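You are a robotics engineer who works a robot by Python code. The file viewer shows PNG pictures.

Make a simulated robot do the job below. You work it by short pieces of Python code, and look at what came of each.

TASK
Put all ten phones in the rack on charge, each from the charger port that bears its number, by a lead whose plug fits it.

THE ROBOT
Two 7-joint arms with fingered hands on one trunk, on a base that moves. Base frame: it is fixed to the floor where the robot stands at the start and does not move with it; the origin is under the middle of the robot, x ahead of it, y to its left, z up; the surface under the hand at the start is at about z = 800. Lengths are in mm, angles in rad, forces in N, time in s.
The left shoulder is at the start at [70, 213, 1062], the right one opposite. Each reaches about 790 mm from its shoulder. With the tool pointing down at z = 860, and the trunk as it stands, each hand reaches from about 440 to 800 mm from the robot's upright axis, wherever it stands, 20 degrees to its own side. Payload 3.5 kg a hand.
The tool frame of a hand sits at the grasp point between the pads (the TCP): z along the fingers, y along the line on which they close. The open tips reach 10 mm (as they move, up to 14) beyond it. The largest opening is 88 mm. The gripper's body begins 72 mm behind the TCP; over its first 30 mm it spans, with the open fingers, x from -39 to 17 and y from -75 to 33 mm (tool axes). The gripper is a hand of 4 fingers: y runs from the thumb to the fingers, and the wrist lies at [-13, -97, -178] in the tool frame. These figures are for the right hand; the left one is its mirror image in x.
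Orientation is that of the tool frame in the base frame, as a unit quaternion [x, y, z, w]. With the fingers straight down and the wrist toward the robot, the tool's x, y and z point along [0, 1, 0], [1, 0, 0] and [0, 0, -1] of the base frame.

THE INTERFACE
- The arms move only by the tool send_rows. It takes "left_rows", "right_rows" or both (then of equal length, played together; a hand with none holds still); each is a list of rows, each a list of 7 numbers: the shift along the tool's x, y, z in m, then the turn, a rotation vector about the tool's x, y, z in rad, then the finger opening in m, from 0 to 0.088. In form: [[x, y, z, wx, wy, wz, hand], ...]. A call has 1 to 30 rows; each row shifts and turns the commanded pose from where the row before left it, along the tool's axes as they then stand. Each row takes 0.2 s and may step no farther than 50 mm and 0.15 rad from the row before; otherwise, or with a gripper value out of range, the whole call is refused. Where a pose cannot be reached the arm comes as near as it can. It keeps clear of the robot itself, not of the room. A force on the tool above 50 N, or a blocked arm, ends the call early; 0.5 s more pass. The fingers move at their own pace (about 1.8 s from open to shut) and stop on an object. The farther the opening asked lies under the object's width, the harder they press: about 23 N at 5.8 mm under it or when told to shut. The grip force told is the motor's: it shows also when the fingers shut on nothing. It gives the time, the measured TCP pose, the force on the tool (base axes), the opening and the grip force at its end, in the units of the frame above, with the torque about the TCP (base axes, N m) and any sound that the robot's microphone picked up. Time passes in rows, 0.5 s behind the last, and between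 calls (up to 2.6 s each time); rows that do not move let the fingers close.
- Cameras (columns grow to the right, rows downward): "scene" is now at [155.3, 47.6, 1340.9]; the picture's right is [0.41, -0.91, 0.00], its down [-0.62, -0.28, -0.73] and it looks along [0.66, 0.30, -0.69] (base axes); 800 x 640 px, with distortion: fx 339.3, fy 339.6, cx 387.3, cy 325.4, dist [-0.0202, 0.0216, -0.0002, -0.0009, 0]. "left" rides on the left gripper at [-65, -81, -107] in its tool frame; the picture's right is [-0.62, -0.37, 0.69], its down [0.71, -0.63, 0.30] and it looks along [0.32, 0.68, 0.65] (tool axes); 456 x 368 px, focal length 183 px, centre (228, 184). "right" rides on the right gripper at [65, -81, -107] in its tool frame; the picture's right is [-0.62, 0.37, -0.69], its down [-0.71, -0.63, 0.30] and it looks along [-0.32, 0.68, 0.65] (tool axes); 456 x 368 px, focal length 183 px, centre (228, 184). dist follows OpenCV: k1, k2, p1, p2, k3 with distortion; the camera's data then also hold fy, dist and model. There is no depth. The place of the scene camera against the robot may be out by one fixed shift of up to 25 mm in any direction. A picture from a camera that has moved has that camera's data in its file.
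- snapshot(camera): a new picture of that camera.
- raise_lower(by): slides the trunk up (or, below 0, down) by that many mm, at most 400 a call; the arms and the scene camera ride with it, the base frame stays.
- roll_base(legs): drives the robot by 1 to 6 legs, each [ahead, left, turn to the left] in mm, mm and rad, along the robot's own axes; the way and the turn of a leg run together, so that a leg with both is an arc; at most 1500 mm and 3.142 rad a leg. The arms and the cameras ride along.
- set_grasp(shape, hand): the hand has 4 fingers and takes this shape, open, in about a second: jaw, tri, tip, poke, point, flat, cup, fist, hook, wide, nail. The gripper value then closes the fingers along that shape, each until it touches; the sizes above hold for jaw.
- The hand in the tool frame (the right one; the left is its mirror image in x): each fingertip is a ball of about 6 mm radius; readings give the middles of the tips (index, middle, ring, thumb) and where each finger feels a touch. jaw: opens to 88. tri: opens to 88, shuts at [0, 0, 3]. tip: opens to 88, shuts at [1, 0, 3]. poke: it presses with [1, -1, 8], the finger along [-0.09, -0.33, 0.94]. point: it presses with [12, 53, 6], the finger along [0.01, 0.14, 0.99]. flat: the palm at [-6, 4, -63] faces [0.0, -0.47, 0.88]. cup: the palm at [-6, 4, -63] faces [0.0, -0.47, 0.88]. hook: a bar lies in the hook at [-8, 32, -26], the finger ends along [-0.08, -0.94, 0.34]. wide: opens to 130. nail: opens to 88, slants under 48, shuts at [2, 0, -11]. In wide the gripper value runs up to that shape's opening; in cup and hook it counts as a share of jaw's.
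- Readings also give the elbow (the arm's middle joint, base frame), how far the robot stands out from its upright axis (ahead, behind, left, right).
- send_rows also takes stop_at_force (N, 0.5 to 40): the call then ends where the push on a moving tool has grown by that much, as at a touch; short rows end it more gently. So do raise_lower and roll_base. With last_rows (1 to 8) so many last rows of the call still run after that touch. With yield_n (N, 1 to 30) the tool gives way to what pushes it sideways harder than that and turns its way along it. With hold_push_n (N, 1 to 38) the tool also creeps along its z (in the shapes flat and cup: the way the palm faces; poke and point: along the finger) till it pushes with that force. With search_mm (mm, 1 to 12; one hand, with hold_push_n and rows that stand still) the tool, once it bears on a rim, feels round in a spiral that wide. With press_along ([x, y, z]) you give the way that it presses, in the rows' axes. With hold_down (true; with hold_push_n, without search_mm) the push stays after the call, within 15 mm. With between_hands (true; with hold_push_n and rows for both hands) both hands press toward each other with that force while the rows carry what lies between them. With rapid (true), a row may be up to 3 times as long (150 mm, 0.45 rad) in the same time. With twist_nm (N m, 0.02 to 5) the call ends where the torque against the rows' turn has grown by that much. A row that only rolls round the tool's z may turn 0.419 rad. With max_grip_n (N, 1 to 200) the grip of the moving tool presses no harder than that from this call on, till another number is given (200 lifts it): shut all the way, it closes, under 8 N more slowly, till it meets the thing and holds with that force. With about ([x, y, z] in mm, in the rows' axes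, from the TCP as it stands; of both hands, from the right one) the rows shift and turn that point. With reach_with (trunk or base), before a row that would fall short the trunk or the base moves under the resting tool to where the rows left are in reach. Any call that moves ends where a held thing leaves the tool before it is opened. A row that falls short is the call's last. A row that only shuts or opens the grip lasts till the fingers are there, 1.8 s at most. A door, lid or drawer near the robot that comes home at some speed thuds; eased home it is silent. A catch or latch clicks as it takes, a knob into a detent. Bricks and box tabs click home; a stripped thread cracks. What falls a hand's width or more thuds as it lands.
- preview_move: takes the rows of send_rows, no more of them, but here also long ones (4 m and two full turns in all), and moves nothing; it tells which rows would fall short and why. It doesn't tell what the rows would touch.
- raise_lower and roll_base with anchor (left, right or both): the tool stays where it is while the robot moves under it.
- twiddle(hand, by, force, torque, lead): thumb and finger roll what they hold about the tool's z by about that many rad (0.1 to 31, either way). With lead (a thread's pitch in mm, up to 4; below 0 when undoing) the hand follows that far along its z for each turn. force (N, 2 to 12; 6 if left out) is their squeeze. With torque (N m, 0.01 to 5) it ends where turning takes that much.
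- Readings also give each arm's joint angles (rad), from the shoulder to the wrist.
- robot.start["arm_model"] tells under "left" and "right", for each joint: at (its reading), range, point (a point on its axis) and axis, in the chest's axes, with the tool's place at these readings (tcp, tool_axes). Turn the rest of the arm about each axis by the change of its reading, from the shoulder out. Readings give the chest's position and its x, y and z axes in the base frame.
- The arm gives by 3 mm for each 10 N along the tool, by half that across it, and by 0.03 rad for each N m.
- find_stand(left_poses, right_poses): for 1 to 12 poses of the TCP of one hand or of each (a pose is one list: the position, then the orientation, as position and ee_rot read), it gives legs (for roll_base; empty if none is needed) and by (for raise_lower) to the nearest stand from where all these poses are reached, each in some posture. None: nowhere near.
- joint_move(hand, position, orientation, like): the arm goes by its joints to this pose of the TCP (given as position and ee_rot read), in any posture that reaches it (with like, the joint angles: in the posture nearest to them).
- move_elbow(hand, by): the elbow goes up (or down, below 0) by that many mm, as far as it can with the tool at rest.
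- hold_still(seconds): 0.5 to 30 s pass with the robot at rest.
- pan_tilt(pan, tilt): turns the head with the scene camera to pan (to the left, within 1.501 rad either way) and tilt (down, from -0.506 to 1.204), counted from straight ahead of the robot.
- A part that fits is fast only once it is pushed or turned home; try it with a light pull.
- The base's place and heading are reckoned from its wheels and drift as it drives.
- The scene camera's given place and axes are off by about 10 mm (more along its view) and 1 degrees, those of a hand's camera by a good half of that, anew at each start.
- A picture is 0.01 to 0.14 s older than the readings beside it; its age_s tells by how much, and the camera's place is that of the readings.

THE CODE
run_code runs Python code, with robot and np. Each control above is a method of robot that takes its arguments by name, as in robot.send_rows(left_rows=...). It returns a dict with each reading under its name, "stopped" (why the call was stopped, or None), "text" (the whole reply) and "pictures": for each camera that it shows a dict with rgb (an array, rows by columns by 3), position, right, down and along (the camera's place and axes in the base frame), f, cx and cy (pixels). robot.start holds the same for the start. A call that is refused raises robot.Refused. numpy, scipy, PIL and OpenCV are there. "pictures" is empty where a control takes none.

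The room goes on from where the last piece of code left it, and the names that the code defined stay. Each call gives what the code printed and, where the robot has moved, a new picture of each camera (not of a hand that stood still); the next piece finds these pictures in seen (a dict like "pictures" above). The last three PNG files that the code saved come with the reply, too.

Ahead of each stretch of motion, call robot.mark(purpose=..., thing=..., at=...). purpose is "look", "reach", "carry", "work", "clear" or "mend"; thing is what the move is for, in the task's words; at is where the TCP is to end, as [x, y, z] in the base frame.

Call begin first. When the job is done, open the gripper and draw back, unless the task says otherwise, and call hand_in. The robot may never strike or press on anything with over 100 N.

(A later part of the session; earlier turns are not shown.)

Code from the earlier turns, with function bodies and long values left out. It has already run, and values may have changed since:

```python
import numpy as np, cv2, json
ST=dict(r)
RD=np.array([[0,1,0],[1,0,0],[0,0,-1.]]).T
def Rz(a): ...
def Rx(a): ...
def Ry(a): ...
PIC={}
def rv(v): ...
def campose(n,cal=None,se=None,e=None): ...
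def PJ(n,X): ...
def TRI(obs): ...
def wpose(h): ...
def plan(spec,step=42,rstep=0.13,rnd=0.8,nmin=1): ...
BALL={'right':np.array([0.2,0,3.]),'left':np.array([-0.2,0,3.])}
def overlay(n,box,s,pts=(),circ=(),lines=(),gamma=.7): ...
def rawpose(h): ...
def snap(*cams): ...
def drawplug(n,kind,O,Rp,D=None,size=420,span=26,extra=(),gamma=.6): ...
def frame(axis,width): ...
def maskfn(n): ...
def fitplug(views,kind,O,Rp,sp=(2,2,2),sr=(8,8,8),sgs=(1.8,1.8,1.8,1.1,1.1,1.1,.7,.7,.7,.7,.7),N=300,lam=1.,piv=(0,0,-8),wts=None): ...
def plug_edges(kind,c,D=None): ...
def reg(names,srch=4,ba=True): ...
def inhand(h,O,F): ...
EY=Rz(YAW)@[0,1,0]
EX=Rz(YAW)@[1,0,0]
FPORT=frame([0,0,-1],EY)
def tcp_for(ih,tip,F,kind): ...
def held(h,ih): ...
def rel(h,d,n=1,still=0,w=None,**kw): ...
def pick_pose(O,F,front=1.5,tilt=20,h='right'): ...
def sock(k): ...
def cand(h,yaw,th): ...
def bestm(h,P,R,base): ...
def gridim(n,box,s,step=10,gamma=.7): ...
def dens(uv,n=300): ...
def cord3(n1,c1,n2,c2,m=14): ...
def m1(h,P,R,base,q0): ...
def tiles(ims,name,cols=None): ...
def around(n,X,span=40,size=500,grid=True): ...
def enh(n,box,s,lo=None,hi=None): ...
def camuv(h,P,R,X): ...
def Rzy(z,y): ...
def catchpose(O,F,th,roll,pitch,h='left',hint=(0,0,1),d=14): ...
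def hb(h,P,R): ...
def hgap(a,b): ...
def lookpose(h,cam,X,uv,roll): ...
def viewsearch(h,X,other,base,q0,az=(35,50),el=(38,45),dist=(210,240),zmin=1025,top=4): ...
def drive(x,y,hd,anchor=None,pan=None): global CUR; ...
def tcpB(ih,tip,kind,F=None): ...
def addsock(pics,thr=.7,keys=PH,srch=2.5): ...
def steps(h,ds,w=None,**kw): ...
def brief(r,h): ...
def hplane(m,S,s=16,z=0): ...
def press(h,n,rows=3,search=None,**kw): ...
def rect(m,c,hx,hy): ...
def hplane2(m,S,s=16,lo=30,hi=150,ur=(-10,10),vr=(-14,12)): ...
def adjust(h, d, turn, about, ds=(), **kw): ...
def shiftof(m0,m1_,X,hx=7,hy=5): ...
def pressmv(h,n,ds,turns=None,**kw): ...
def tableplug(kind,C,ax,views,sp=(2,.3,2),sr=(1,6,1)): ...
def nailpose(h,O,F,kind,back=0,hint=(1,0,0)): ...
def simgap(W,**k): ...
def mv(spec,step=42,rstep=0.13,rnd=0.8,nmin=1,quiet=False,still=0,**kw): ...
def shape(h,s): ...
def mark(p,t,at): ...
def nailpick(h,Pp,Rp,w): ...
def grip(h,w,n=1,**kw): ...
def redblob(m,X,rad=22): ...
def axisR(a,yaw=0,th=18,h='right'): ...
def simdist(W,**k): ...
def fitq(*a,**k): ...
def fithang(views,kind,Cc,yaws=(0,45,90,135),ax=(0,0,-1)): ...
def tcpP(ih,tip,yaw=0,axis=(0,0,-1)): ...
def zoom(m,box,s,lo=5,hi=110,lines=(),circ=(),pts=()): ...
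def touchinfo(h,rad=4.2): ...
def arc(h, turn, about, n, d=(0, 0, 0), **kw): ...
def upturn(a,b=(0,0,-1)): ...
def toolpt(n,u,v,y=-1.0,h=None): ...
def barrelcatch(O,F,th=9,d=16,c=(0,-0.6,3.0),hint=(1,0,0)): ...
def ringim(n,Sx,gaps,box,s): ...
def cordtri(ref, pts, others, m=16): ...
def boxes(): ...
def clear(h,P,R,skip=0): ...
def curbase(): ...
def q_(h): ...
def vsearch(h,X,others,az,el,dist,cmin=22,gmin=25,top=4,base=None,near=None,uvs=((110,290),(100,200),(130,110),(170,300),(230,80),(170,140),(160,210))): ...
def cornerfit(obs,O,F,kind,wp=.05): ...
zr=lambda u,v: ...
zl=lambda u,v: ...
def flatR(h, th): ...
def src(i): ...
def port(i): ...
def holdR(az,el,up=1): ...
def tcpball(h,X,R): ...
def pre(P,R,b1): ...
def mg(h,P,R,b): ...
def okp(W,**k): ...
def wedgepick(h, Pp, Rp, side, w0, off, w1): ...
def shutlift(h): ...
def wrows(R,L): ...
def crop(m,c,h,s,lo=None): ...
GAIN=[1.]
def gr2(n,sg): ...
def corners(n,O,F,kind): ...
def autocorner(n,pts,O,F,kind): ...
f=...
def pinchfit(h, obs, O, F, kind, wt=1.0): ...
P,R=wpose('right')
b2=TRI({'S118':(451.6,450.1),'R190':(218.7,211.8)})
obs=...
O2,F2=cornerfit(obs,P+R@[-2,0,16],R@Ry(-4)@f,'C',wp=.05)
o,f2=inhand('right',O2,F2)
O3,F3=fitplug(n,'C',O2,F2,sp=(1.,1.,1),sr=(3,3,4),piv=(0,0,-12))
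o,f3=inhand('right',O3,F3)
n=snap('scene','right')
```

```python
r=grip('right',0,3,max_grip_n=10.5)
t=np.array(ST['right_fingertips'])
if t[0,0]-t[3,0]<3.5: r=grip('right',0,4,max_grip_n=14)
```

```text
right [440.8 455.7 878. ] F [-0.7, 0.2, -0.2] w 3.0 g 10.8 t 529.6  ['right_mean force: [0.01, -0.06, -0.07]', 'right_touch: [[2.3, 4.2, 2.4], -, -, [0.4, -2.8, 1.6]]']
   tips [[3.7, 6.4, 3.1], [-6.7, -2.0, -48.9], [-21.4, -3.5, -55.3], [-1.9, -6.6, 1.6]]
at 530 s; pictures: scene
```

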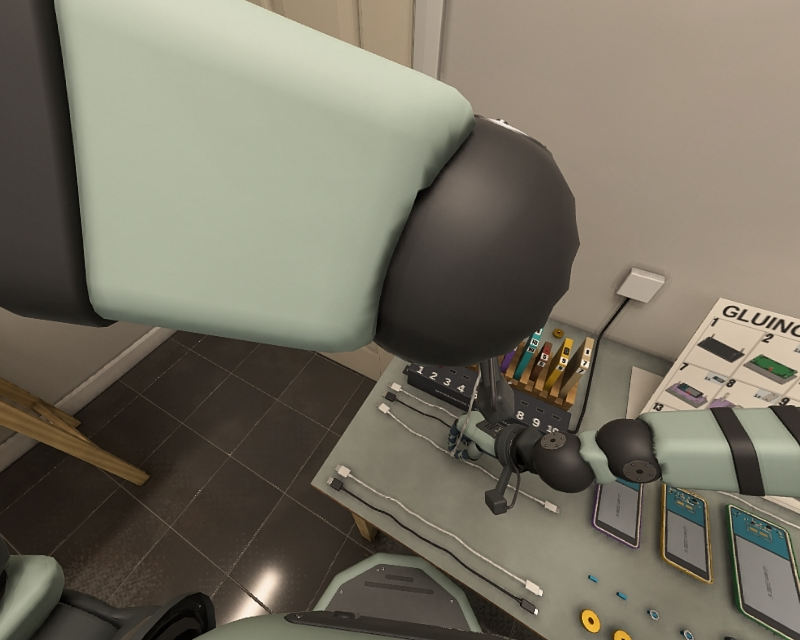

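```python
r=grip('right',0,3,max_grip_n=7)
n=snap('scene','right');reg(n)
Rr=Rz(62)@Rx(-15)@RD;Pr=np.array([545,445,1170.]);Rl=Rz(-85)@Rx(45)@RD;Pl=np.array([470,500,970.]);P,R=wpose('right');P2,R2=wpose('left')
b=curbase();print(b,m1('right',Pr,Rr,b,q_('right')),m1('left',Pl,Rl,b,q_('left')),mg('left',Pl,Rl,b))
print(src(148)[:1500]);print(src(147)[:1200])
tiles([crop(n[0],(453,450),12,30),crop(n[1],(214,220),24,15)],'a.png')
```

```text
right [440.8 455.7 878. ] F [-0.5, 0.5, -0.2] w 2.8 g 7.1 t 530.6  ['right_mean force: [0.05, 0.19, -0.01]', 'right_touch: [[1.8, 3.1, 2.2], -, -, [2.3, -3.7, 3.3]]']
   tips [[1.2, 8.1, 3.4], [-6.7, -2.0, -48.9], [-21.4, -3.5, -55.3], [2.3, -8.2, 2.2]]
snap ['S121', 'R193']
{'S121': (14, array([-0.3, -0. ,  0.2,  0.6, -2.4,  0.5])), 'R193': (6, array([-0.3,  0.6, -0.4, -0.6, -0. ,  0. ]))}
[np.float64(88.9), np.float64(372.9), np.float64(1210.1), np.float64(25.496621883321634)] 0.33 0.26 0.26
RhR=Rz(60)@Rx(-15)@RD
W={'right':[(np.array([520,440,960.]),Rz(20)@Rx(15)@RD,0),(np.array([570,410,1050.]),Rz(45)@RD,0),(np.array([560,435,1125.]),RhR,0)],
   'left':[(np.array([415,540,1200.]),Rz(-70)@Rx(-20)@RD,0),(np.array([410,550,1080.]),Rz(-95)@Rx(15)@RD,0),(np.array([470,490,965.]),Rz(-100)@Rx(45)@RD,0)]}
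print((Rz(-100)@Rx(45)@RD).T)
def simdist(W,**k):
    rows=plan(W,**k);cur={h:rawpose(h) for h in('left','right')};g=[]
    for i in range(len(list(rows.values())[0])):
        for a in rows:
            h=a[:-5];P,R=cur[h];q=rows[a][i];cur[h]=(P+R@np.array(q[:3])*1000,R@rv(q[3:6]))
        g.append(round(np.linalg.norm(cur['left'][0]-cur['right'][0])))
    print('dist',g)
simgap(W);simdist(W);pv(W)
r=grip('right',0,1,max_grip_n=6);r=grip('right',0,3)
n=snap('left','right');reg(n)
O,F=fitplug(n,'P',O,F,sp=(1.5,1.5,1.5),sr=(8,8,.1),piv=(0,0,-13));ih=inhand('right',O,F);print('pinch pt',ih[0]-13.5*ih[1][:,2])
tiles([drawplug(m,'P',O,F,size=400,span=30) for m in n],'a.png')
at 531 s; pictures: scene, a.png
```

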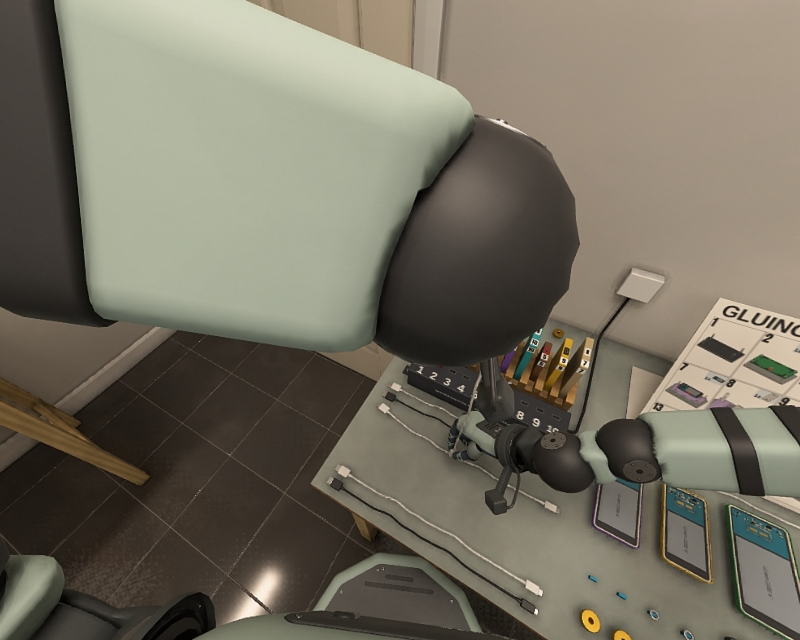

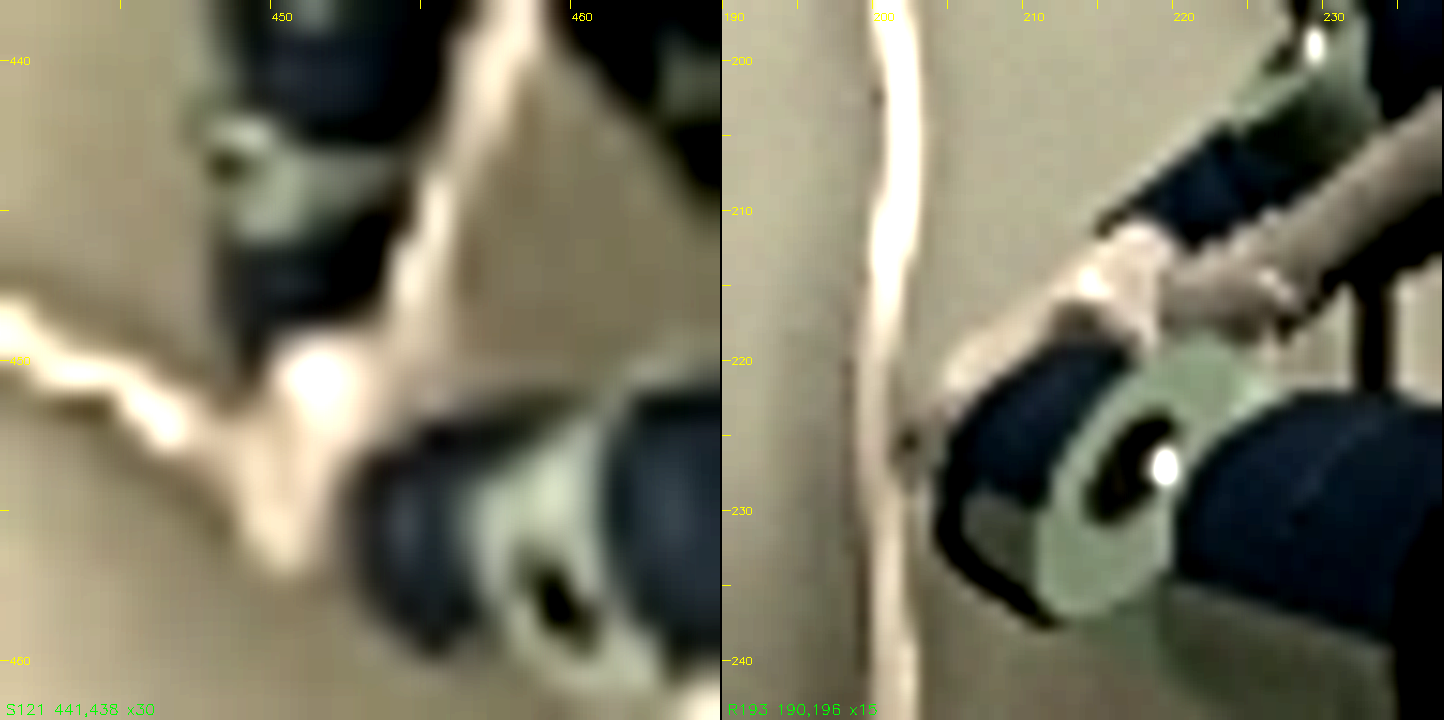

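```python
def simdist(W,**k):
    rows=plan(W,**k);cur={h:rawpose(h) for h in('left','right')};g=[]
    for i in range(len(list(rows.values())[0])):
        for a in rows:
            h=a[:-5];P,R=cur[h];q=rows[a][i];cur[h]=(P+R@np.array(q[:3])*1000,R@rv(q[3:6]))
        g.append(round(np.linalg.norm(cur['left'][0]-cur['right'][0])))
    print('dist',g)
Rr=Rz(103)@Rx(-12)@RD;Pr=np.array([545,465,1172.]);Rl=Rz(-40)@Rx(-40)@RD;Pl=np.array([508,482,945.])
W={'right':[(np.array([500,405,960.]),Rz(75)@Rx(8)@RD,0),(np.array([550,395,1075.]),Rz(92)@Rx(-5)@RD,0),(Pr,Rr,0)],
   'left':[(np.array([470,570,1140.]),Rz(-35)@Rx(5)@RD,0),(np.array([480,580,1030.]),Rz(-40)@Rx(-25)@RD,0),(Pl,Rl,0)]}
simgap(W,step=34);simdist(W,step=34);print(okp(W,step=34),m1('right',Pr,Rr,b,q_('right')),m1('left',Pl,Rl,b,q_('left')))
```

```text
gaps [169, 159, 151, 142, 126, 105, 102, 110, 110, 98, 101, 108, 115]
dist [316, 285, 262, 245, 223, 200, 189, 191, 186, 176, 184, 210, 231]
True 0.55 0.7
at 531 s; pictures: scene
```

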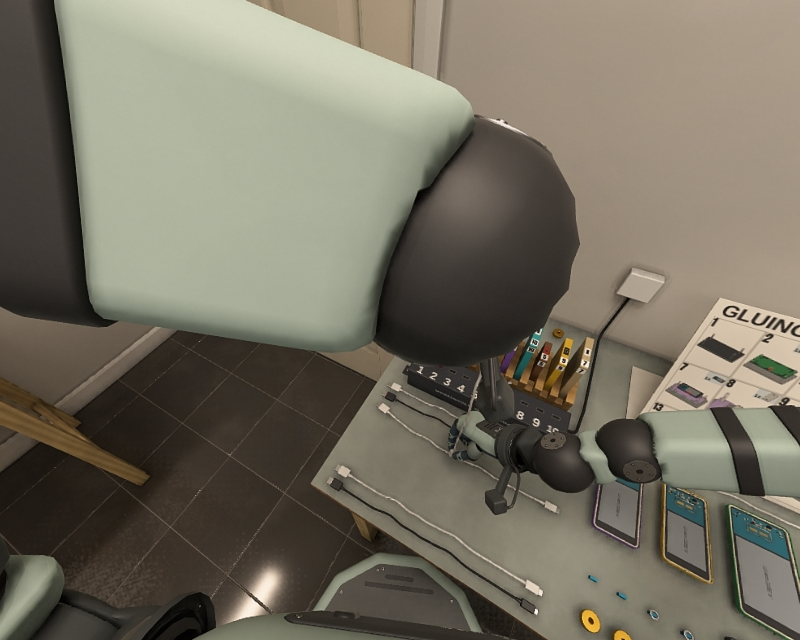

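```python
mark('carry','white lead for phone 3',Pl);r=mv(W,step=34)
n=snap('scene','left','right');reg(n);print(ST['right_fingertips'])
tiles([around(n[0],np.array([510,470,1060.]),150,640,False)],'a.png')
```

```text
right [ 543.8  464.9 1171.1] F [0.2, 0.2, 0.2] w 0.9 g 7.0 t 533.8  ['right_touch: [[1.0, 3.5, 2.6], -, -, [0.9, -4.3, 2.9]]']
   err [-1.5 -0.2 -1.1] [-0.2 -0.1  0.1] q [2.5, 0.8, 1.1, 2.0, 0.7, -0.5, -1.5]
left [506.5 483.1 945.6] F [0.1, -0.7, -0.1] w 11.2 g 5.0 t 533.8  ['left_touch: [[-3.1, 6.6, -10.0], -, -, [-3.7, -9.4, -11.1]]']
   err [-2.   1.5  0.8] [ 0.   0.2 -0.1] q [1.6, 0.3, 1.1, 1.5, 0.3, -0.6, -1.0]
snap ['S122', 'L175', 'R194']
{'S122': (16, array([-0.4, -0.1,  0.1,  0.5, -2.3,  0.3])), 'L175': (6, array([-0.3, -0.2,  0. ,  0.1, -0.2, -0.3])), 'R194': (4, array([ 0.2, -0.2,  0.2,  0.4,  0.4,  0.1]))}
[[0.5, 6.8, 4.1], [-6.7, -2.0, -48.9], [-21.4, -3.5, -55.3], [0.3, -8.2, 2.5]]
at 534 s; pictures: scene, right, left, a.png
```

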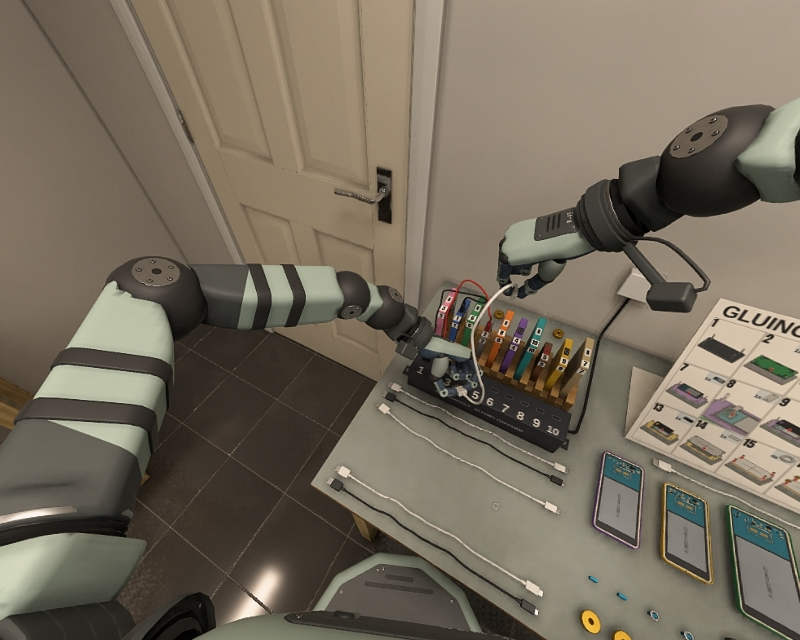

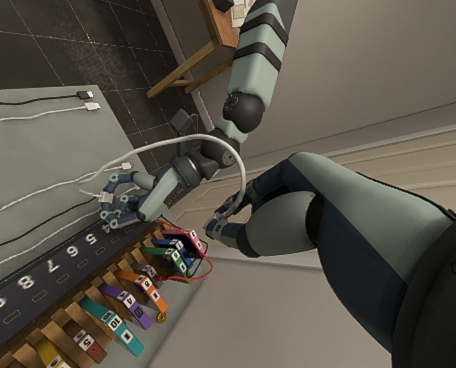

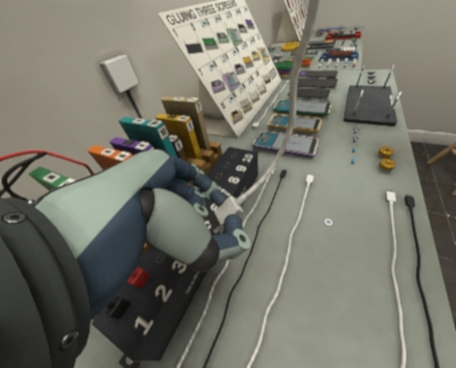

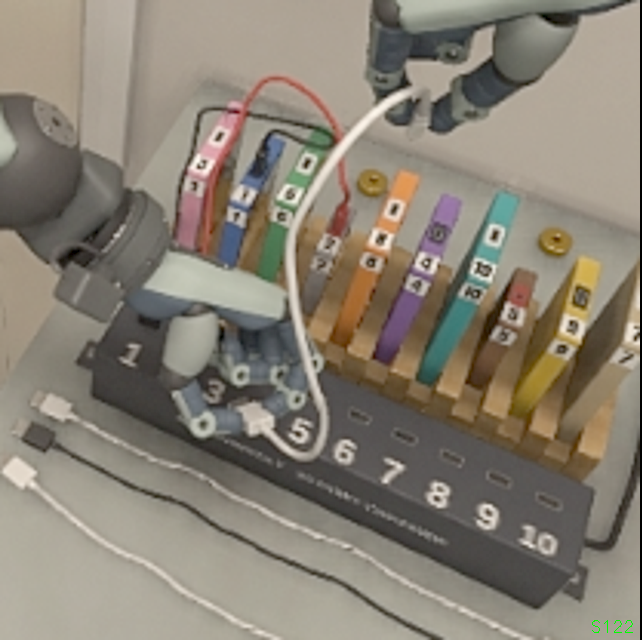

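```python
F=frame([0,0,-1],Rz(13)@[1,0,0]);O=np.array([490,462,875.])
Pk,Rk=catchpose(O,F,14,0,0,'left',Rz(-77)@[1,0,0],13);Pq=Pk+Rk@[38,-6,-24];print(Pk,Pq,Rk.T,m1('left',Pk,Rk,b,q_('left')),hgap(('left',Pk,Rk),('right',*wpose('right'))),clear('left',Pq,Rk),camuv('left',Pq,Rk,O))
```

```text
[490.9  462.21 890.86] [531.13 477.65 904.96] [[ 0.95  0.22 -0.24]
 [ 0.22 -0.97  0.  ]
 [-0.24 -0.05 -0.97]] 0.46 93.38900496993102 35.31433867309799 (array([284., 195., 165.]), array([ 477.,  549., 1024.]))
at 534 s; pictures: none, as the robot has not moved
```

```python
mark('reach','charger plug for port 3',Pk);shape('left','tip')
W={'left':[(np.array([532,495,940.]),Rz(-55)@Rx(-22)@RD,60),(Pq,Rk,26)]}
r=mv(W,step=20,rstep=.1,still=8)
n=snap('scene','left','right');reg(n)
tiles([around(m,O+[0,0,15],50,600) for m in n],'a.png')
```

```text
left [532.1 477.5 904.3] F [-0.1, 0.2, -0.4] w 25.7 g 0.1 t 538.7  ['left_mean force: [-0.09, 0.04, -0.09]']
   err [ 2.5 -0.5 -1.6] [ 0.2 -0.1  0. ] q [1.7, -0.0, 0.8, 1.2, 0.2, -0.8, -1.5]
snap ['S123', 'L176', 'R195']
{'S123': (16, array([-0.3, -0.1,  0.1,  0.5, -2.3,  0.5])), 'L176': (6, array([-0.6, -0. ,  0.7, -0.2, -0.5,  0. ])), 'R195': (4, array([-0.1, -0.1,  0. ,  0.5, -0.3, -0.2]))}
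at 539 s; pictures: scene, left, a.png
```

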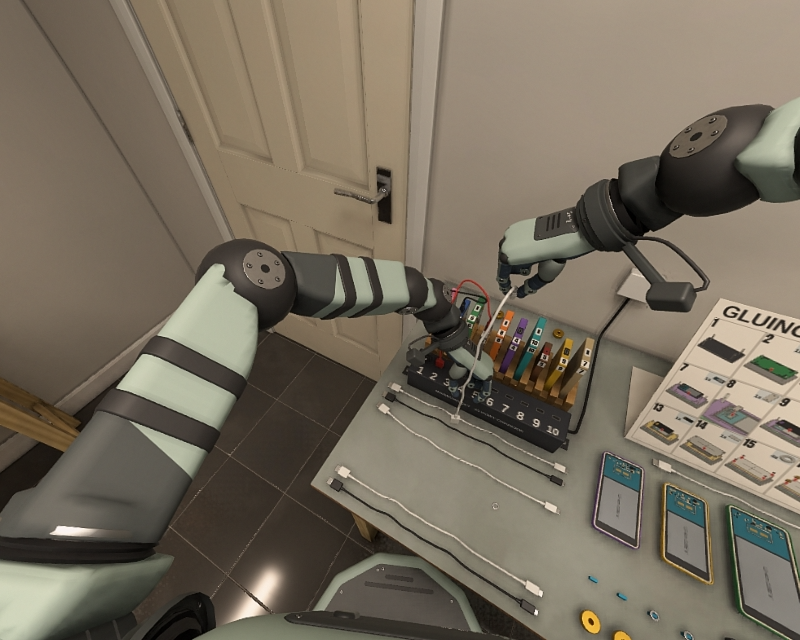

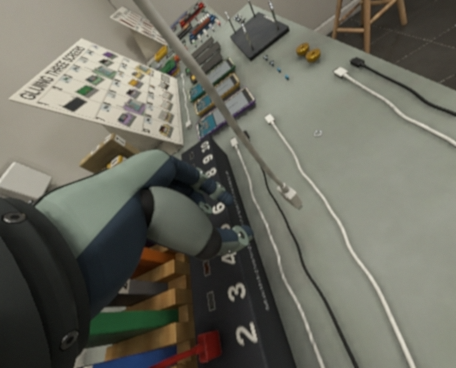

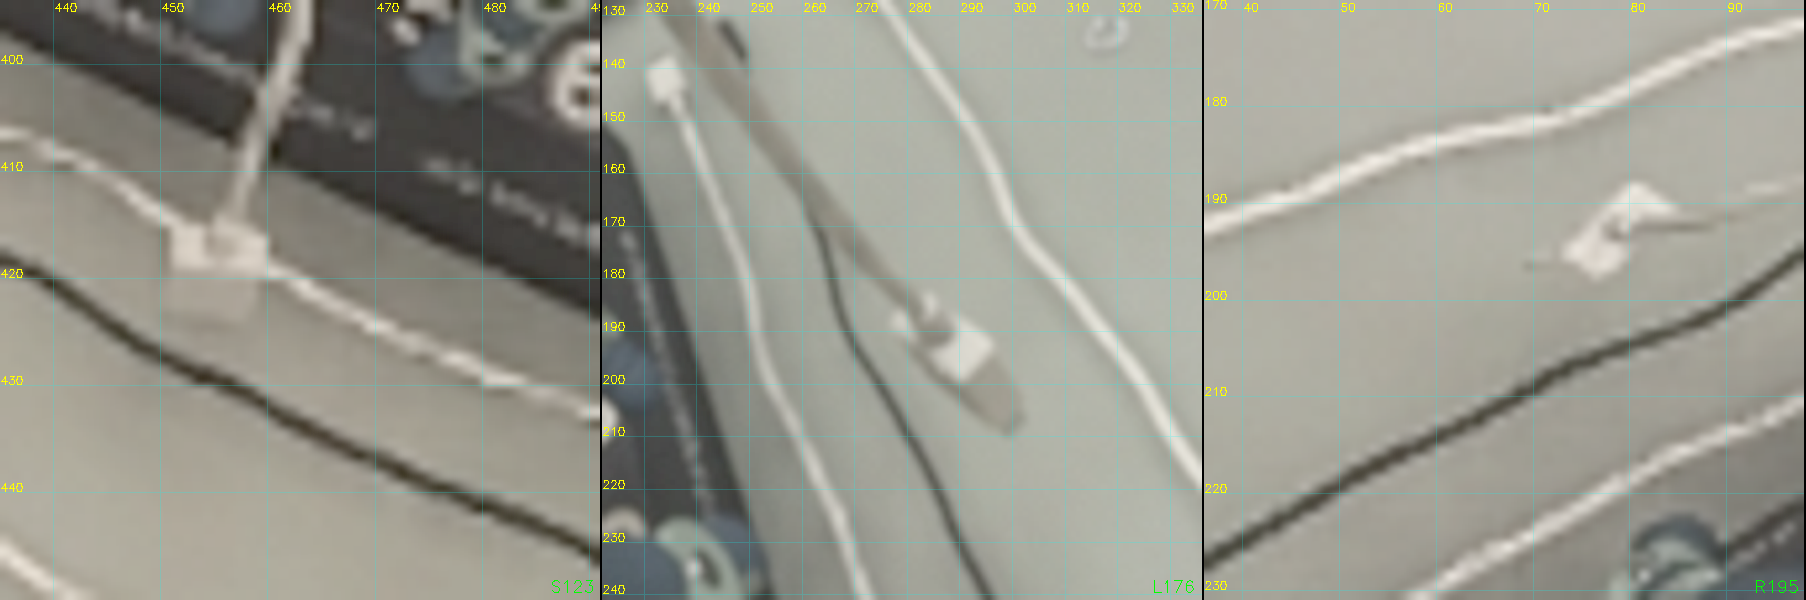

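```python
n=snap('scene','left','right');reg(n)
Cc=TRI({'S123':(455.5,417),'L176':(286.5,191.5),'R195':(78.8,192.8)});print(Cc)
GAIN[0]=2.5;O,F=fithang(n,'A',Cc+[0,0,-10],yaws=(-75,-60,-45))
tiles([drawplug(m,'A',O,F,size=400,span=24,gamma=1.) for m in n],'a.png')
```

```text
snap ['S124', 'L177', 'R196']
{'S124': (16, array([-0.3, -0. ,  0.1,  0.5, -2.3,  0.5])), 'L177': (6, array([-0.5, -0. ,  0.6, -0.3, -0.5,  0. ])), 'R196': (4, array([-0.1, -0.1,  0. ,  0.5, -0.3, -0.2]))}
[486.62 477.33 900.99]
score 139 [486.8 477.3 882.3] axis [-0.01  0.   -1.  ] normal yaw 24
score 138 [486.8 477.4 882.3] axis [-0.01  0.   -1.  ] normal yaw 25
score 130 [486.8 477.4 882.6] axis [ 0.  0. -1.] normal yaw 22
at 539 s; pictures: a.png
```

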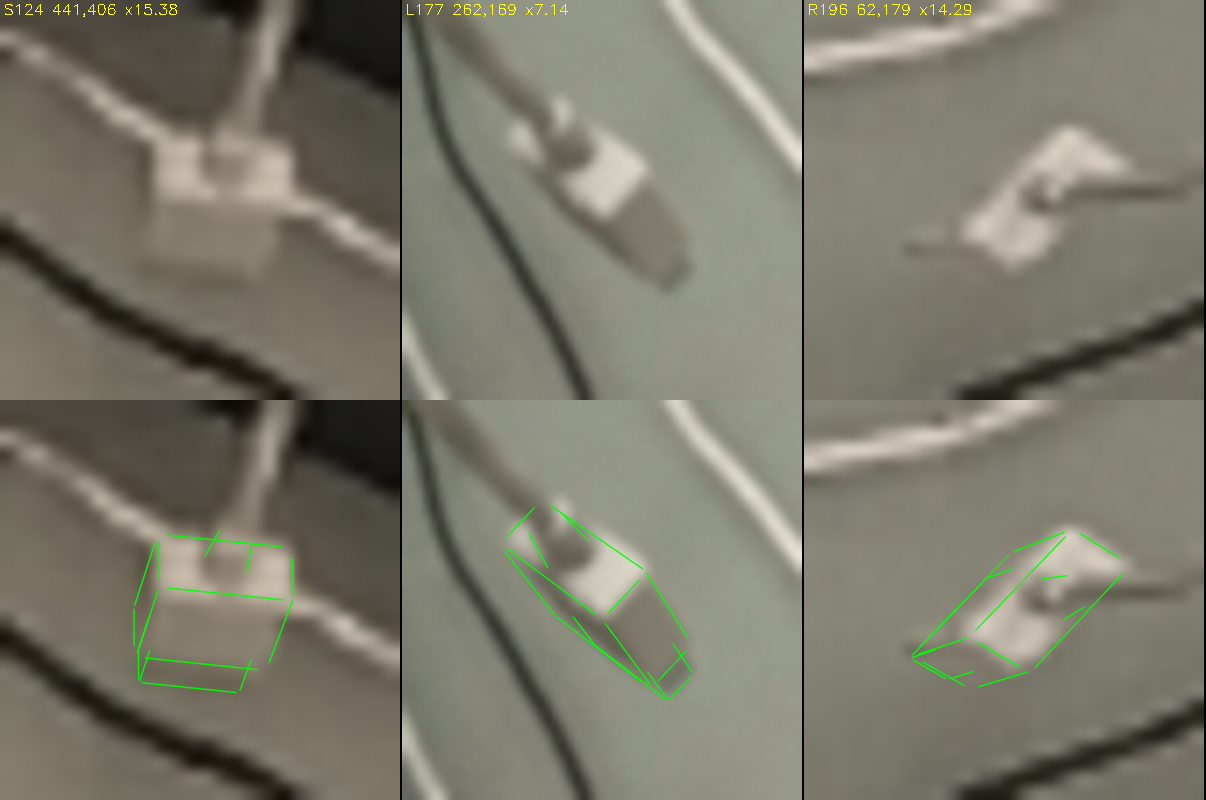

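```python
Pk,Rk=catchpose(O,F,14,0,0,'left',Rz(24)@[1,0,0],12.5);Cp=O-12.5*F[:,2]
def orbit(a,off):
    Q=Rz(a);return Cp+Q@(Pk+Rk@np.array(off,float)-Cp),Q@Rk
W={'left':[(*orbit(-70,[40,0,-20]),26),(*orbit(-35,[34,0,-14]),26),(*orbit(-6,[22,0,-7]),24),(Pk,Rk,22,9)]}
print(m1('left',Pk,Rk,b,q_('left')),hgap(('left',Pk,Rk),('right',*wpose('right'))))
if okp(W,step=25):
    r=mv(W,step=25,still=2)
    n=snap('scene','left','right');reg(n)
    O,F=fitplug(n,'A',O,F,sp=(1.5,1.5,1.5),sr=(3,3,5),piv=(0,0,-12));ih=inhand('left',O,F);print('pinch pt',ih[0]-12.5*ih[1][:,2],ST['left_fingertips'])
    tiles([drawplug(m,'A',O,F,size=400,span=24,gamma=1.) for m in n],'a.png')
```

```text
0.3 136.26165458152758
left [486.8 477.8 897.6] F [-0.1, -0.2, -0.2] w 19.4 g 0.0 t 542.9  ['left_mean force: [0.15, -0.01, 0.12]']
   err [ 0.9 -1.1  0.1] [ 0.2  0.1 -0. ] q [1.7, -0.1, 1.1, 2.0, 1.2, 0.7, 0.5]
snap ['S125', 'L178', 'R197']
{'S125': (12, array([-0.3, -0.1,  0.1,  0.5, -2.2,  0.7])), 'L178': (7, array([ 0.9, -1.1, -0.2,  1. ,  0.9, -0.1])), 'R197': (11, array([ 0. , -0.3,  0.2,  0.9, -0.2, -0.2]))}
fit A score 86.7 shift [ 2.72 -1.99  0.16] turn [ 1.05 -1.95 -0.86]
in hand left [ 1.29  2.32 15.91] axis [0.27 0.02 0.96] width [-0.96  0.02  0.27]
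pinch pt [-2.13  2.08  3.89] [[-1.0, 17.2, 4.2], [7.0, -3.0, -40.1], [21.8, -6.0, -46.5], [-0.2, -17.5, 2.3]]
at 543 s; pictures: scene, left, a.png
```

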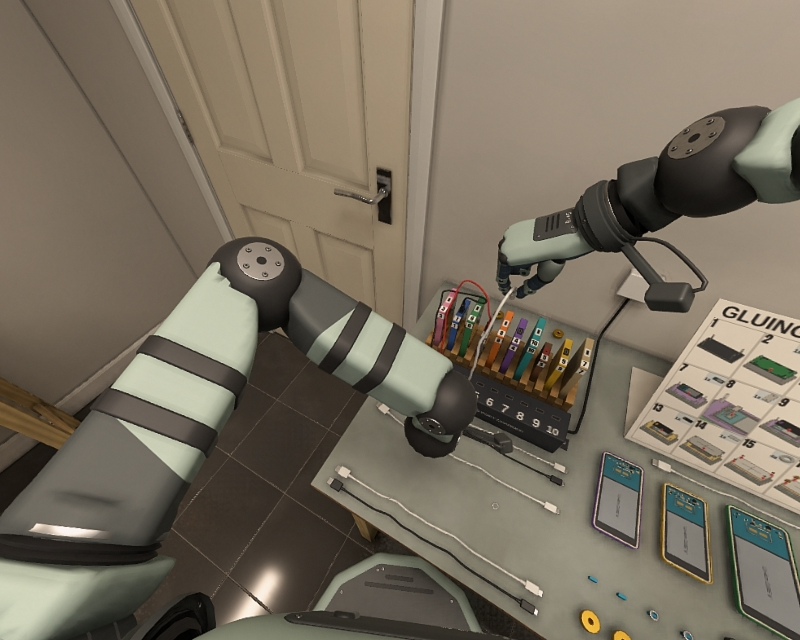

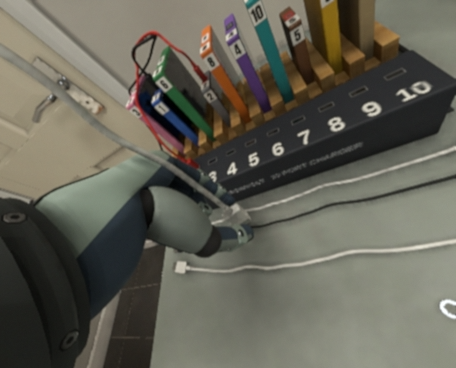

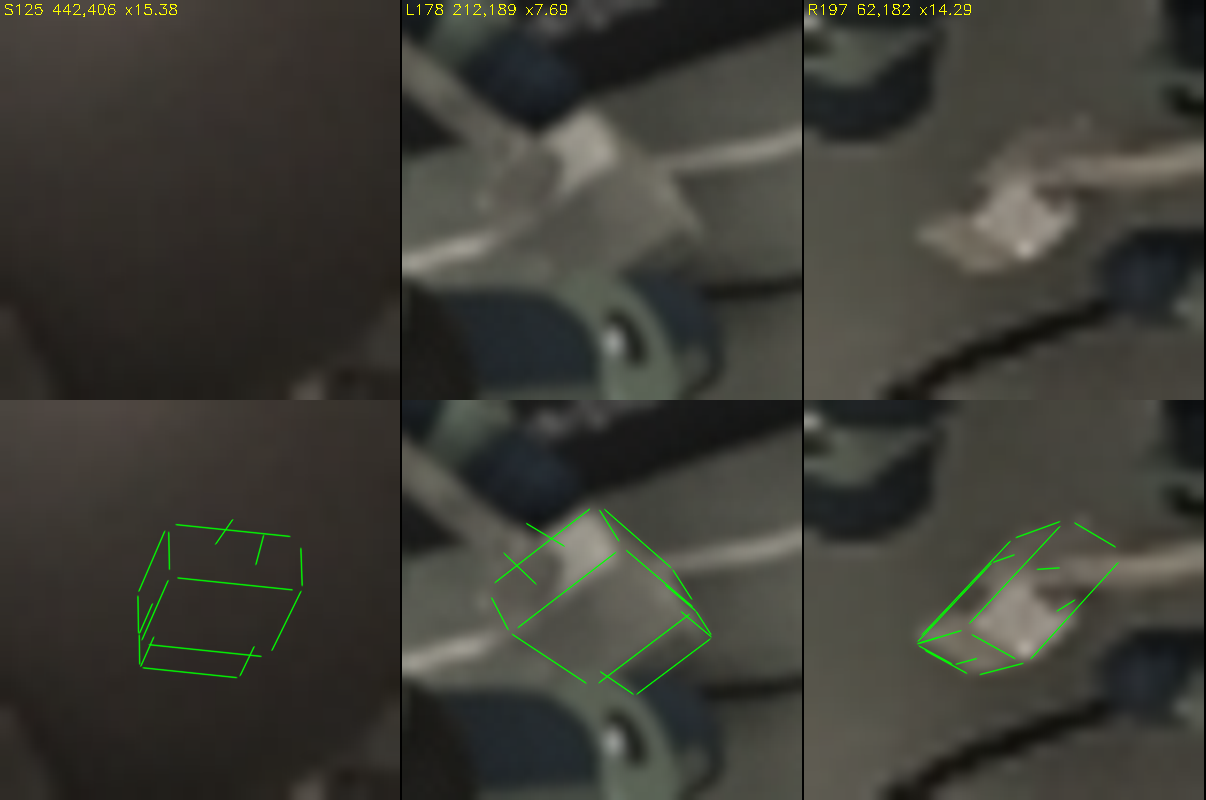

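```python
P,R=wpose('left');r=steps('left',[R@[-1.3,1.5,.6],[0,0,0]],w=15);r=grip('left',0,1,max_grip_n=8)
n=snap('left','right');reg(n);P,R=wpose('left')
f=ih[1];O0=P+R@(np.array([-.6,-.3,3.1])+12.5*f[:,2])
O,F=fitplug(n,'A',O0,R@f,sp=(1.2,.7,1.2),sr=(3,4,5),piv=(0,0,-12));ihA=inhand('left',O,F);print('pinch pt',ihA[0]-12.5*ihA[1][:,2])
tiles([drawplug(m,'A',O,F,size=400,span=24,gamma=1.) for m in n],'a.png')
```

```text
left [489.6 476.5 896.5] F [0.3, 1.0, 0.3] w 17.9 g 5.2 t 543.9  []
   moved [ 2.86 -1.01 -1.36]
left [489.6 476.5 896.5] F [0.1, 0.1, 0.1] w 3.0 g 8.3 t 545.4  ['left_mean force: [0.06, 0.08, 0.05]', 'left_touch: [[-1.0, 1.7, 3.2], -, -, [0.5, -5.4, 2.9]]']
   tips [[-0.9, 5.8, 4.2], [7.2, -2.8, -44.6], [20.9, -6.1, -50.1], [0.4, -9.8, 1.8]]
snap ['L179', 'R198']
{'L179': (7, array([ 0.5, -0.9, -0.6,  1. ,  0.7,  0.1])), 'R198': (10, array([ 0. , -0.2, -0.1,  0.8, -0.3, -0.2]))}
fit A score 62.5 shift [-0.49  0.13 -0.05] turn [2.8  0.04 1.26]
in hand left [ 3.26  0.39 14.92] axis [0.27 0.07 0.96] width [-0.96 -0.01  0.27]
pinch pt [-0.15 -0.47  2.92]
at 545 s; pictures: scene, left, a.png
```

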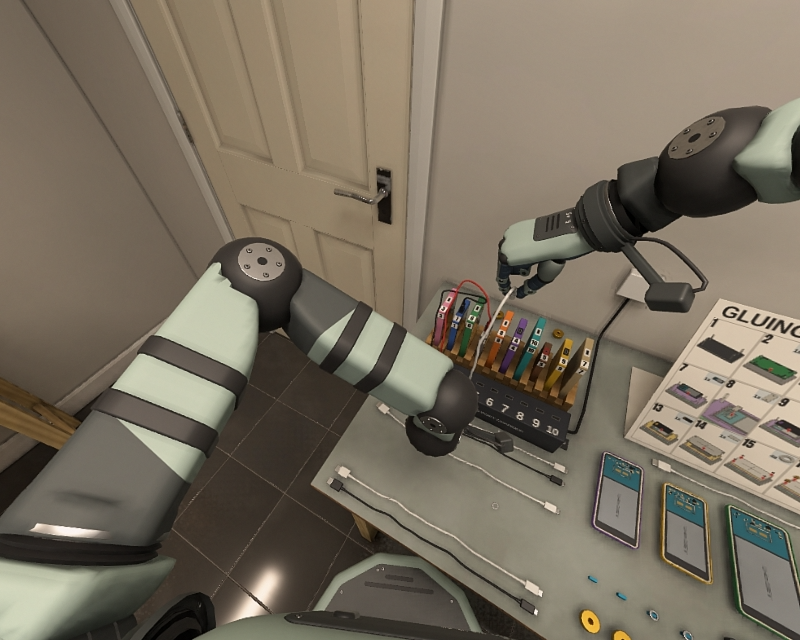

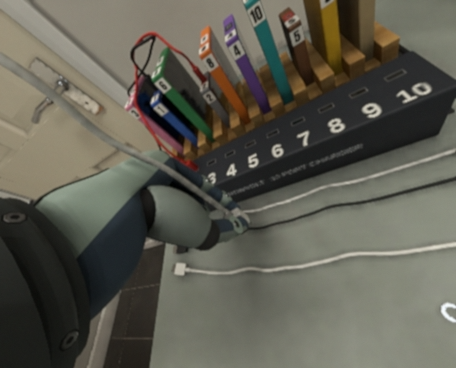

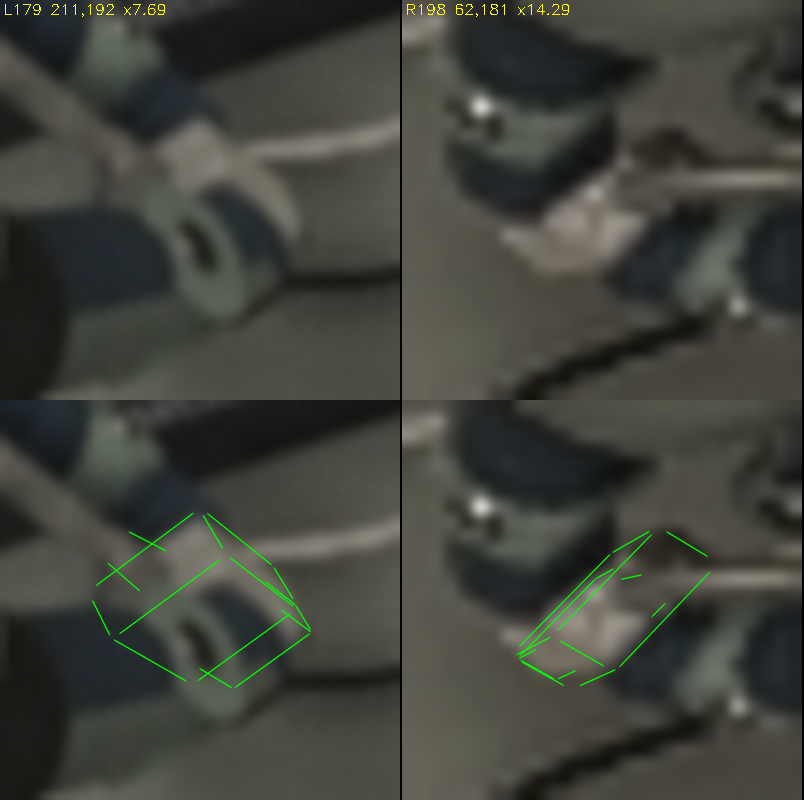

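```python
Pt,Rt=tcp_for(ihA,port(3)+[0,0,6],FPORT,'A');print(Pt,Rt.T,m1('left',Pt,Rt,b,q_('left')))
res=vsearch('right',port(3)+[0,0,8],[('left',Pt,Rt)],az=(55,70,85,100),el=(45,55,62),dist=(170,200,230),cmin=38,gmin=30,near=(np.array([620,470,1030.]),Rz(70)@RD),top=6)
```

```text
[595.29 525.48 892.65] [[-0.05  0.96 -0.27]
 [ 1.    0.03 -0.07]
 [-0.06 -0.27 -0.96]] 0.57
288 m 0.33 clear 39 gap 32 [55, 55, 230, (170, 140), 75] [538. 425. 911.] z [-0.38  0.56 -0.74] y [ 0.9   0.03 -0.44]
290 m 0.47 clear 39 gap 32 [55, 55, 230, (230, 80), 75] [489. 426. 913.] z [-0.72  0.41 -0.56] y [ 0.68  0.27 -0.68]
291 m 0.64 clear 46 gap 41 [70, 62, 230, (230, 80), 90] [502. 425. 935.] z [-0.82  0.36 -0.44] y [ 0.54  0.26 -0.8 ]
294 m 0.28 clear 41 gap 32 [55, 55, 230, (130, 110), 90] [524. 398. 911.] z [-0.38  0.48 -0.79] y [ 0.85 -0.16 -0.5 ]
296 m 0.19 clear 43 gap 32 [55, 55, 230, (100, 200), 90] [565. 402. 918.] z [ 0.05  0.6  -0.8 ] y [ 0.88 -0.4  -0.25]
297 m 0.4 clear 39 gap 32 [55, 55, 230, (230, 80), 90] [476. 446. 920.] z [-0.67  0.61 -0.43] y [ 0.64  0.19 -0.74]
at 545 s; pictures: none, as the robot has not moved
```

```python
for Pv,Rv in[([600,440,990],Rz(60)@Rx(20)@RD),([600,440,980],Rz(45)@Rx(25)@RD),([590,430,960],Rz(45)@Rx(15)@RD),([610,440,1000],Rz(75)@Rx(0)@RD),([595,440,975],Rz(70)@Ry(-15)@Rx(20)@RD),([590,440,950],Rz(60)@Rx(30)@RD)]:
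    Pv=np.array(Pv,float);print(Pv,camuv('right',Pv,Rv,port(3)),round(np.linalg.norm(camuv('right',Pv,Rv,port(3))[1]-port(3))),'gap',round(hgap(('right',Pv,Rv),('left',Pt,Rt))),'clear',round(clear('right',Pv,Rv)),m1('right',Pv,Rv,b,q_('right')))
```

```text
[600. 440. 990.] (array([181., 199., 283.]), array([ 538.,  382., 1112.])) 293 gap 53 clear 43 0.65
[600. 440. 980.] (array([173., 202., 269.]), array([ 533.,  392., 1104.])) 283 gap 58 clear 28 0.55
[590. 430. 960.] (array([173., 177., 255.]), array([ 508.,  397., 1080.])) 267 gap 55 clear 23 0.46
[ 610.  440. 1000.] (array([166., 180., 277.]), array([ 526.,  378., 1106.])) 293 gap 49 clear 46 0.6
[595. 440. 975.] (array([183., 217., 270.]), array([ 534.,  345., 1072.])) 283 gap 50 clear 39 0.65
[590. 440. 950.] (array([204., 195., 263.]), array([ 547.,  371., 1074.])) 266 gap 48 clear 15 0.74
at 545 s; pictures: none, as the robot has not moved
```

```python
Pv=np.array([618,462,1065.]);Rv=Rz(78)@Rx(3)@RD;P,R=wpose('left')
print(camuv('right',Pv,Rv,port(3)),hgap(('right',Pv,Rv),('left',Pt,Rt)),m1('right',Pv,Rv,b,q_('right')))
W={'left':[(P+[25,10,28],R,0),(Pt+[-22,-8,38],Rt,0),(Pt+[0,0,18],Rt,0,20),(Pt,Rt,0,10)],'right':[(np.array([590,465,1160.]),Rz(92)@Rx(-6)@RD,0),(Pv,Rv,0)]}
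simgap(W,step=30);simdist(W,step=30)
if okp(W,step=30):
    mark('carry','charger plug to port 3',Pt);r=mv(W,step=30,still=1)
    n=snap('scene','left','right');reg(n);print(ST['left_fingertips'],ST['right_fingertips'])
    O,F=held('left',ihA)
    O,F=fitplug([n[1],n[2]],'A',O,F,sp=(1.2,1.2,1.),sr=(4,4,6),piv=(0,0,-12));ihA=inhand('left',O,F);print('tip-port',O+9.2*F[:,2]-port(3),F.T)
    tiles([drawplug(m,'A',O,F,size=450,span=28,extra=[(port(3),1)],gamma=.7) for m in n],'a.png')
```

```text
(array([145., 205., 310.]), array([ 543.,  395., 1175.])) 70.79348805566487 0.73
gaps [128, 117, 106, 95, 84, 76, 71, 70, 71]
dist [271, 252, 239, 226, 211, 203, 197, 190, 186]
left [594.9 526.1 892.1] F [0.2, -0.2, 0.2] w 3.5 g 8.2 t 547.9  ['left_touch: [[-1.0, 2.9, 3.6], -, -, [-0.7, -4.5, 2.1]]']
   err [-0.7  1.2 -0.9] [0.1 0.  0.3] q [1.7, 0.2, 1.1, 1.5, 0.6, 0.2, -0.5]
right [ 617.3  461.7 1065.4] F [-0.4, -0.1, 0.4] w 1.3 g 6.8 t 547.9  ['right_touch: [[0.8, 4.1, 4.1], -, -, [0.7, -2.5, 3.2]]']
   err [-1.3 -0.5  0.8] [ 0.2  0.1 -0.1] q [2.2, 0.8, 1.0, 1.8, 0.7, -0.4, -1.3]
snap ['S126', 'L180', 'R199']
{'S126': (20, array([-0.4, -0.1,  0.1,  0.5, -2.3,  0.3])), 'L180': (10, array([ 0.2, -0.7, -0. ,  0.8,  0.2,  0.1])), 'R199': (9, array([-0.6,  0.4, -0.1, -0.2, -1.3, -0.9]))}
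[[-0.9, 5.8, 4.2], [6.5, -2.5, -49.3], [20.7, -4.1, -55.4], [0.4, -9.8, 1.8]] [[0.5, 6.8, 4.1], [-6.7, -2.0, -48.9], [-21.4, -3.5, -55.3], [1.0, -7.7, 2.6]]
fit A score 83.8 shift [ 0.41  0.37 -0.2 ] turn [-1.52 -1.73  2.24]
in hand left [ 3.18 -0.31 14.78] axis [0.3  0.04 0.95] width [-0.95 -0.04  0.3 ]
tip-port [-1.66  1.33  5.54] [[-0.01 -1.   -0.03]
 [-1.    0.01  0.03]
 [-0.03  0.03 -1.  ]]
at 548 s; pictures: scene, right, left, a.png
```

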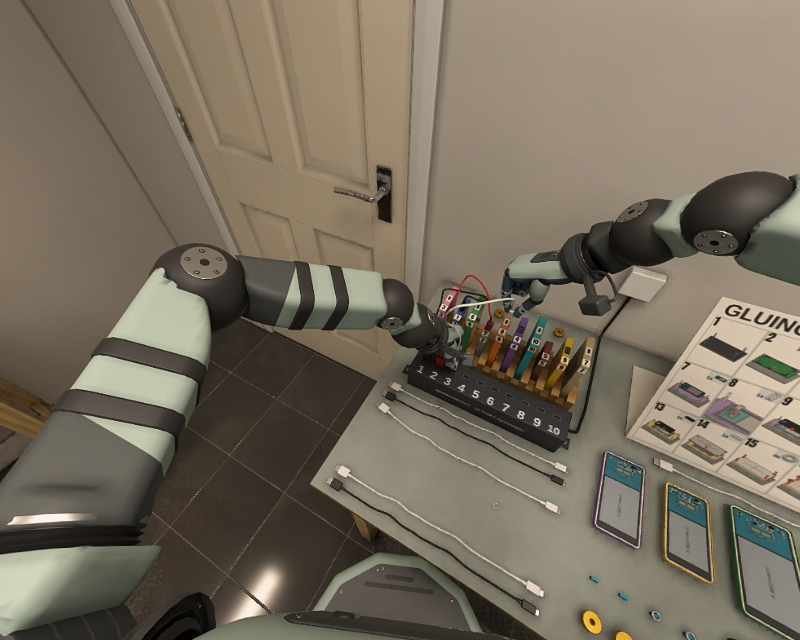

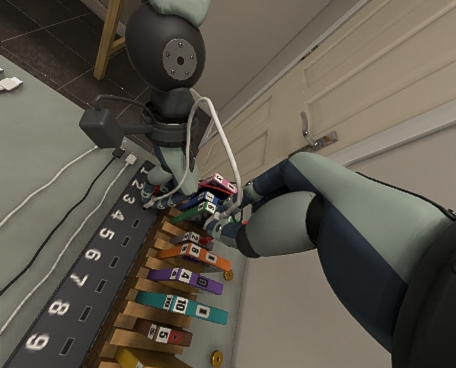

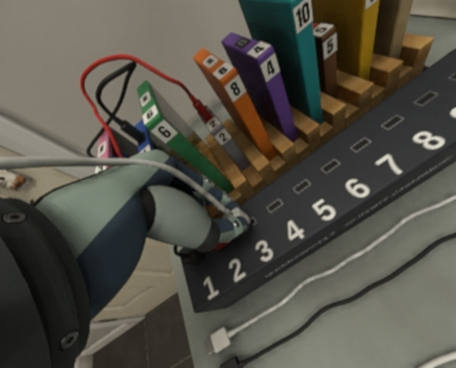

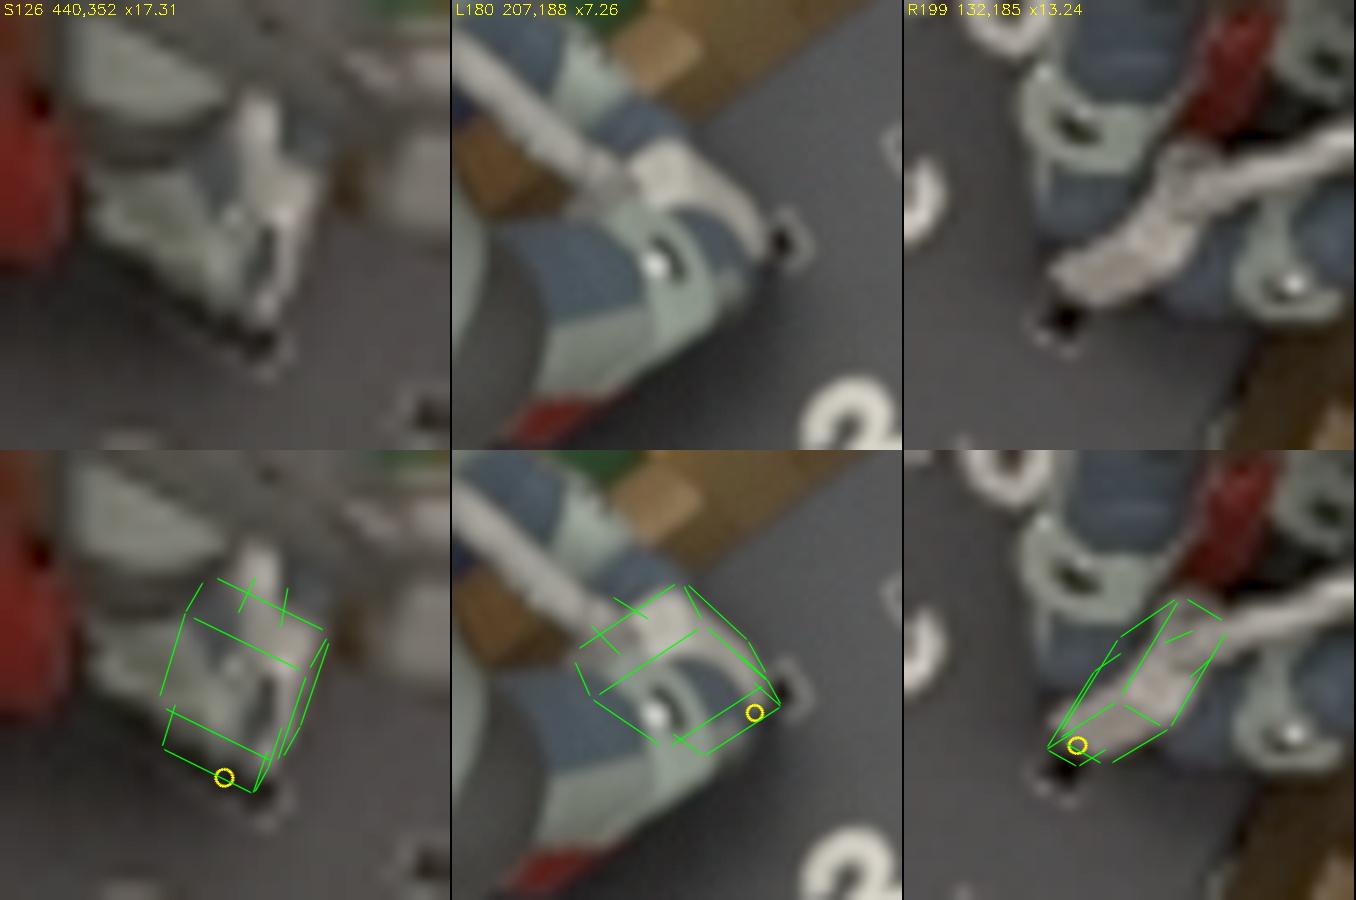

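```python
def rect(c,hx,hy):
    q=[c+EX*a*hx+EY*b_*hy for a,b_ in((1,1),(1,-1),(-1,-1),(-1,1))];return [(q[i],q[(i+1)%4]) for i in range(4)]
def insview(m,kind,O,F,S,rects,span=24,size=620,gamma=.6,ctr=None):
    R,t=campose(m);c=PJ(m,(S+[0,0,10]) if ctr is None else ctr);hp=max(8,int(span*PIC[m]['K'][0,0]/((S-t)@R)[2]));box=(int(c[0])-hp,int(c[1])-hp,int(c[0])+hp,int(c[1])+hp)
    E,_,_=plug_edges(kind,F.T@(t-O));L=[(O+F@p,O+F@q) for p,q,_,_ in E]
    for r_ in rects: L+=rect(*r_)
    a=overlay(m,box,size/2/hp,gamma=gamma);cv2.putText(a,'%s %d,%d x%.2f'%(m,box[0],box[1],size/2/hp),(3,14),0,.5,(255,255,0),1)
    return np.concatenate([a,overlay(m,box,size/2/hp,lines=L,gamma=gamma)],0)
RC=[(port(i),2.9,6.7) for i in(3,4)]
tiles([insview(m,'A',O,F,port(3),RC,30,600,ctr=port(3)+[0,-12,8]) for m in n],'a.png')
```

```text
at 548 s; pictures: a.png
```

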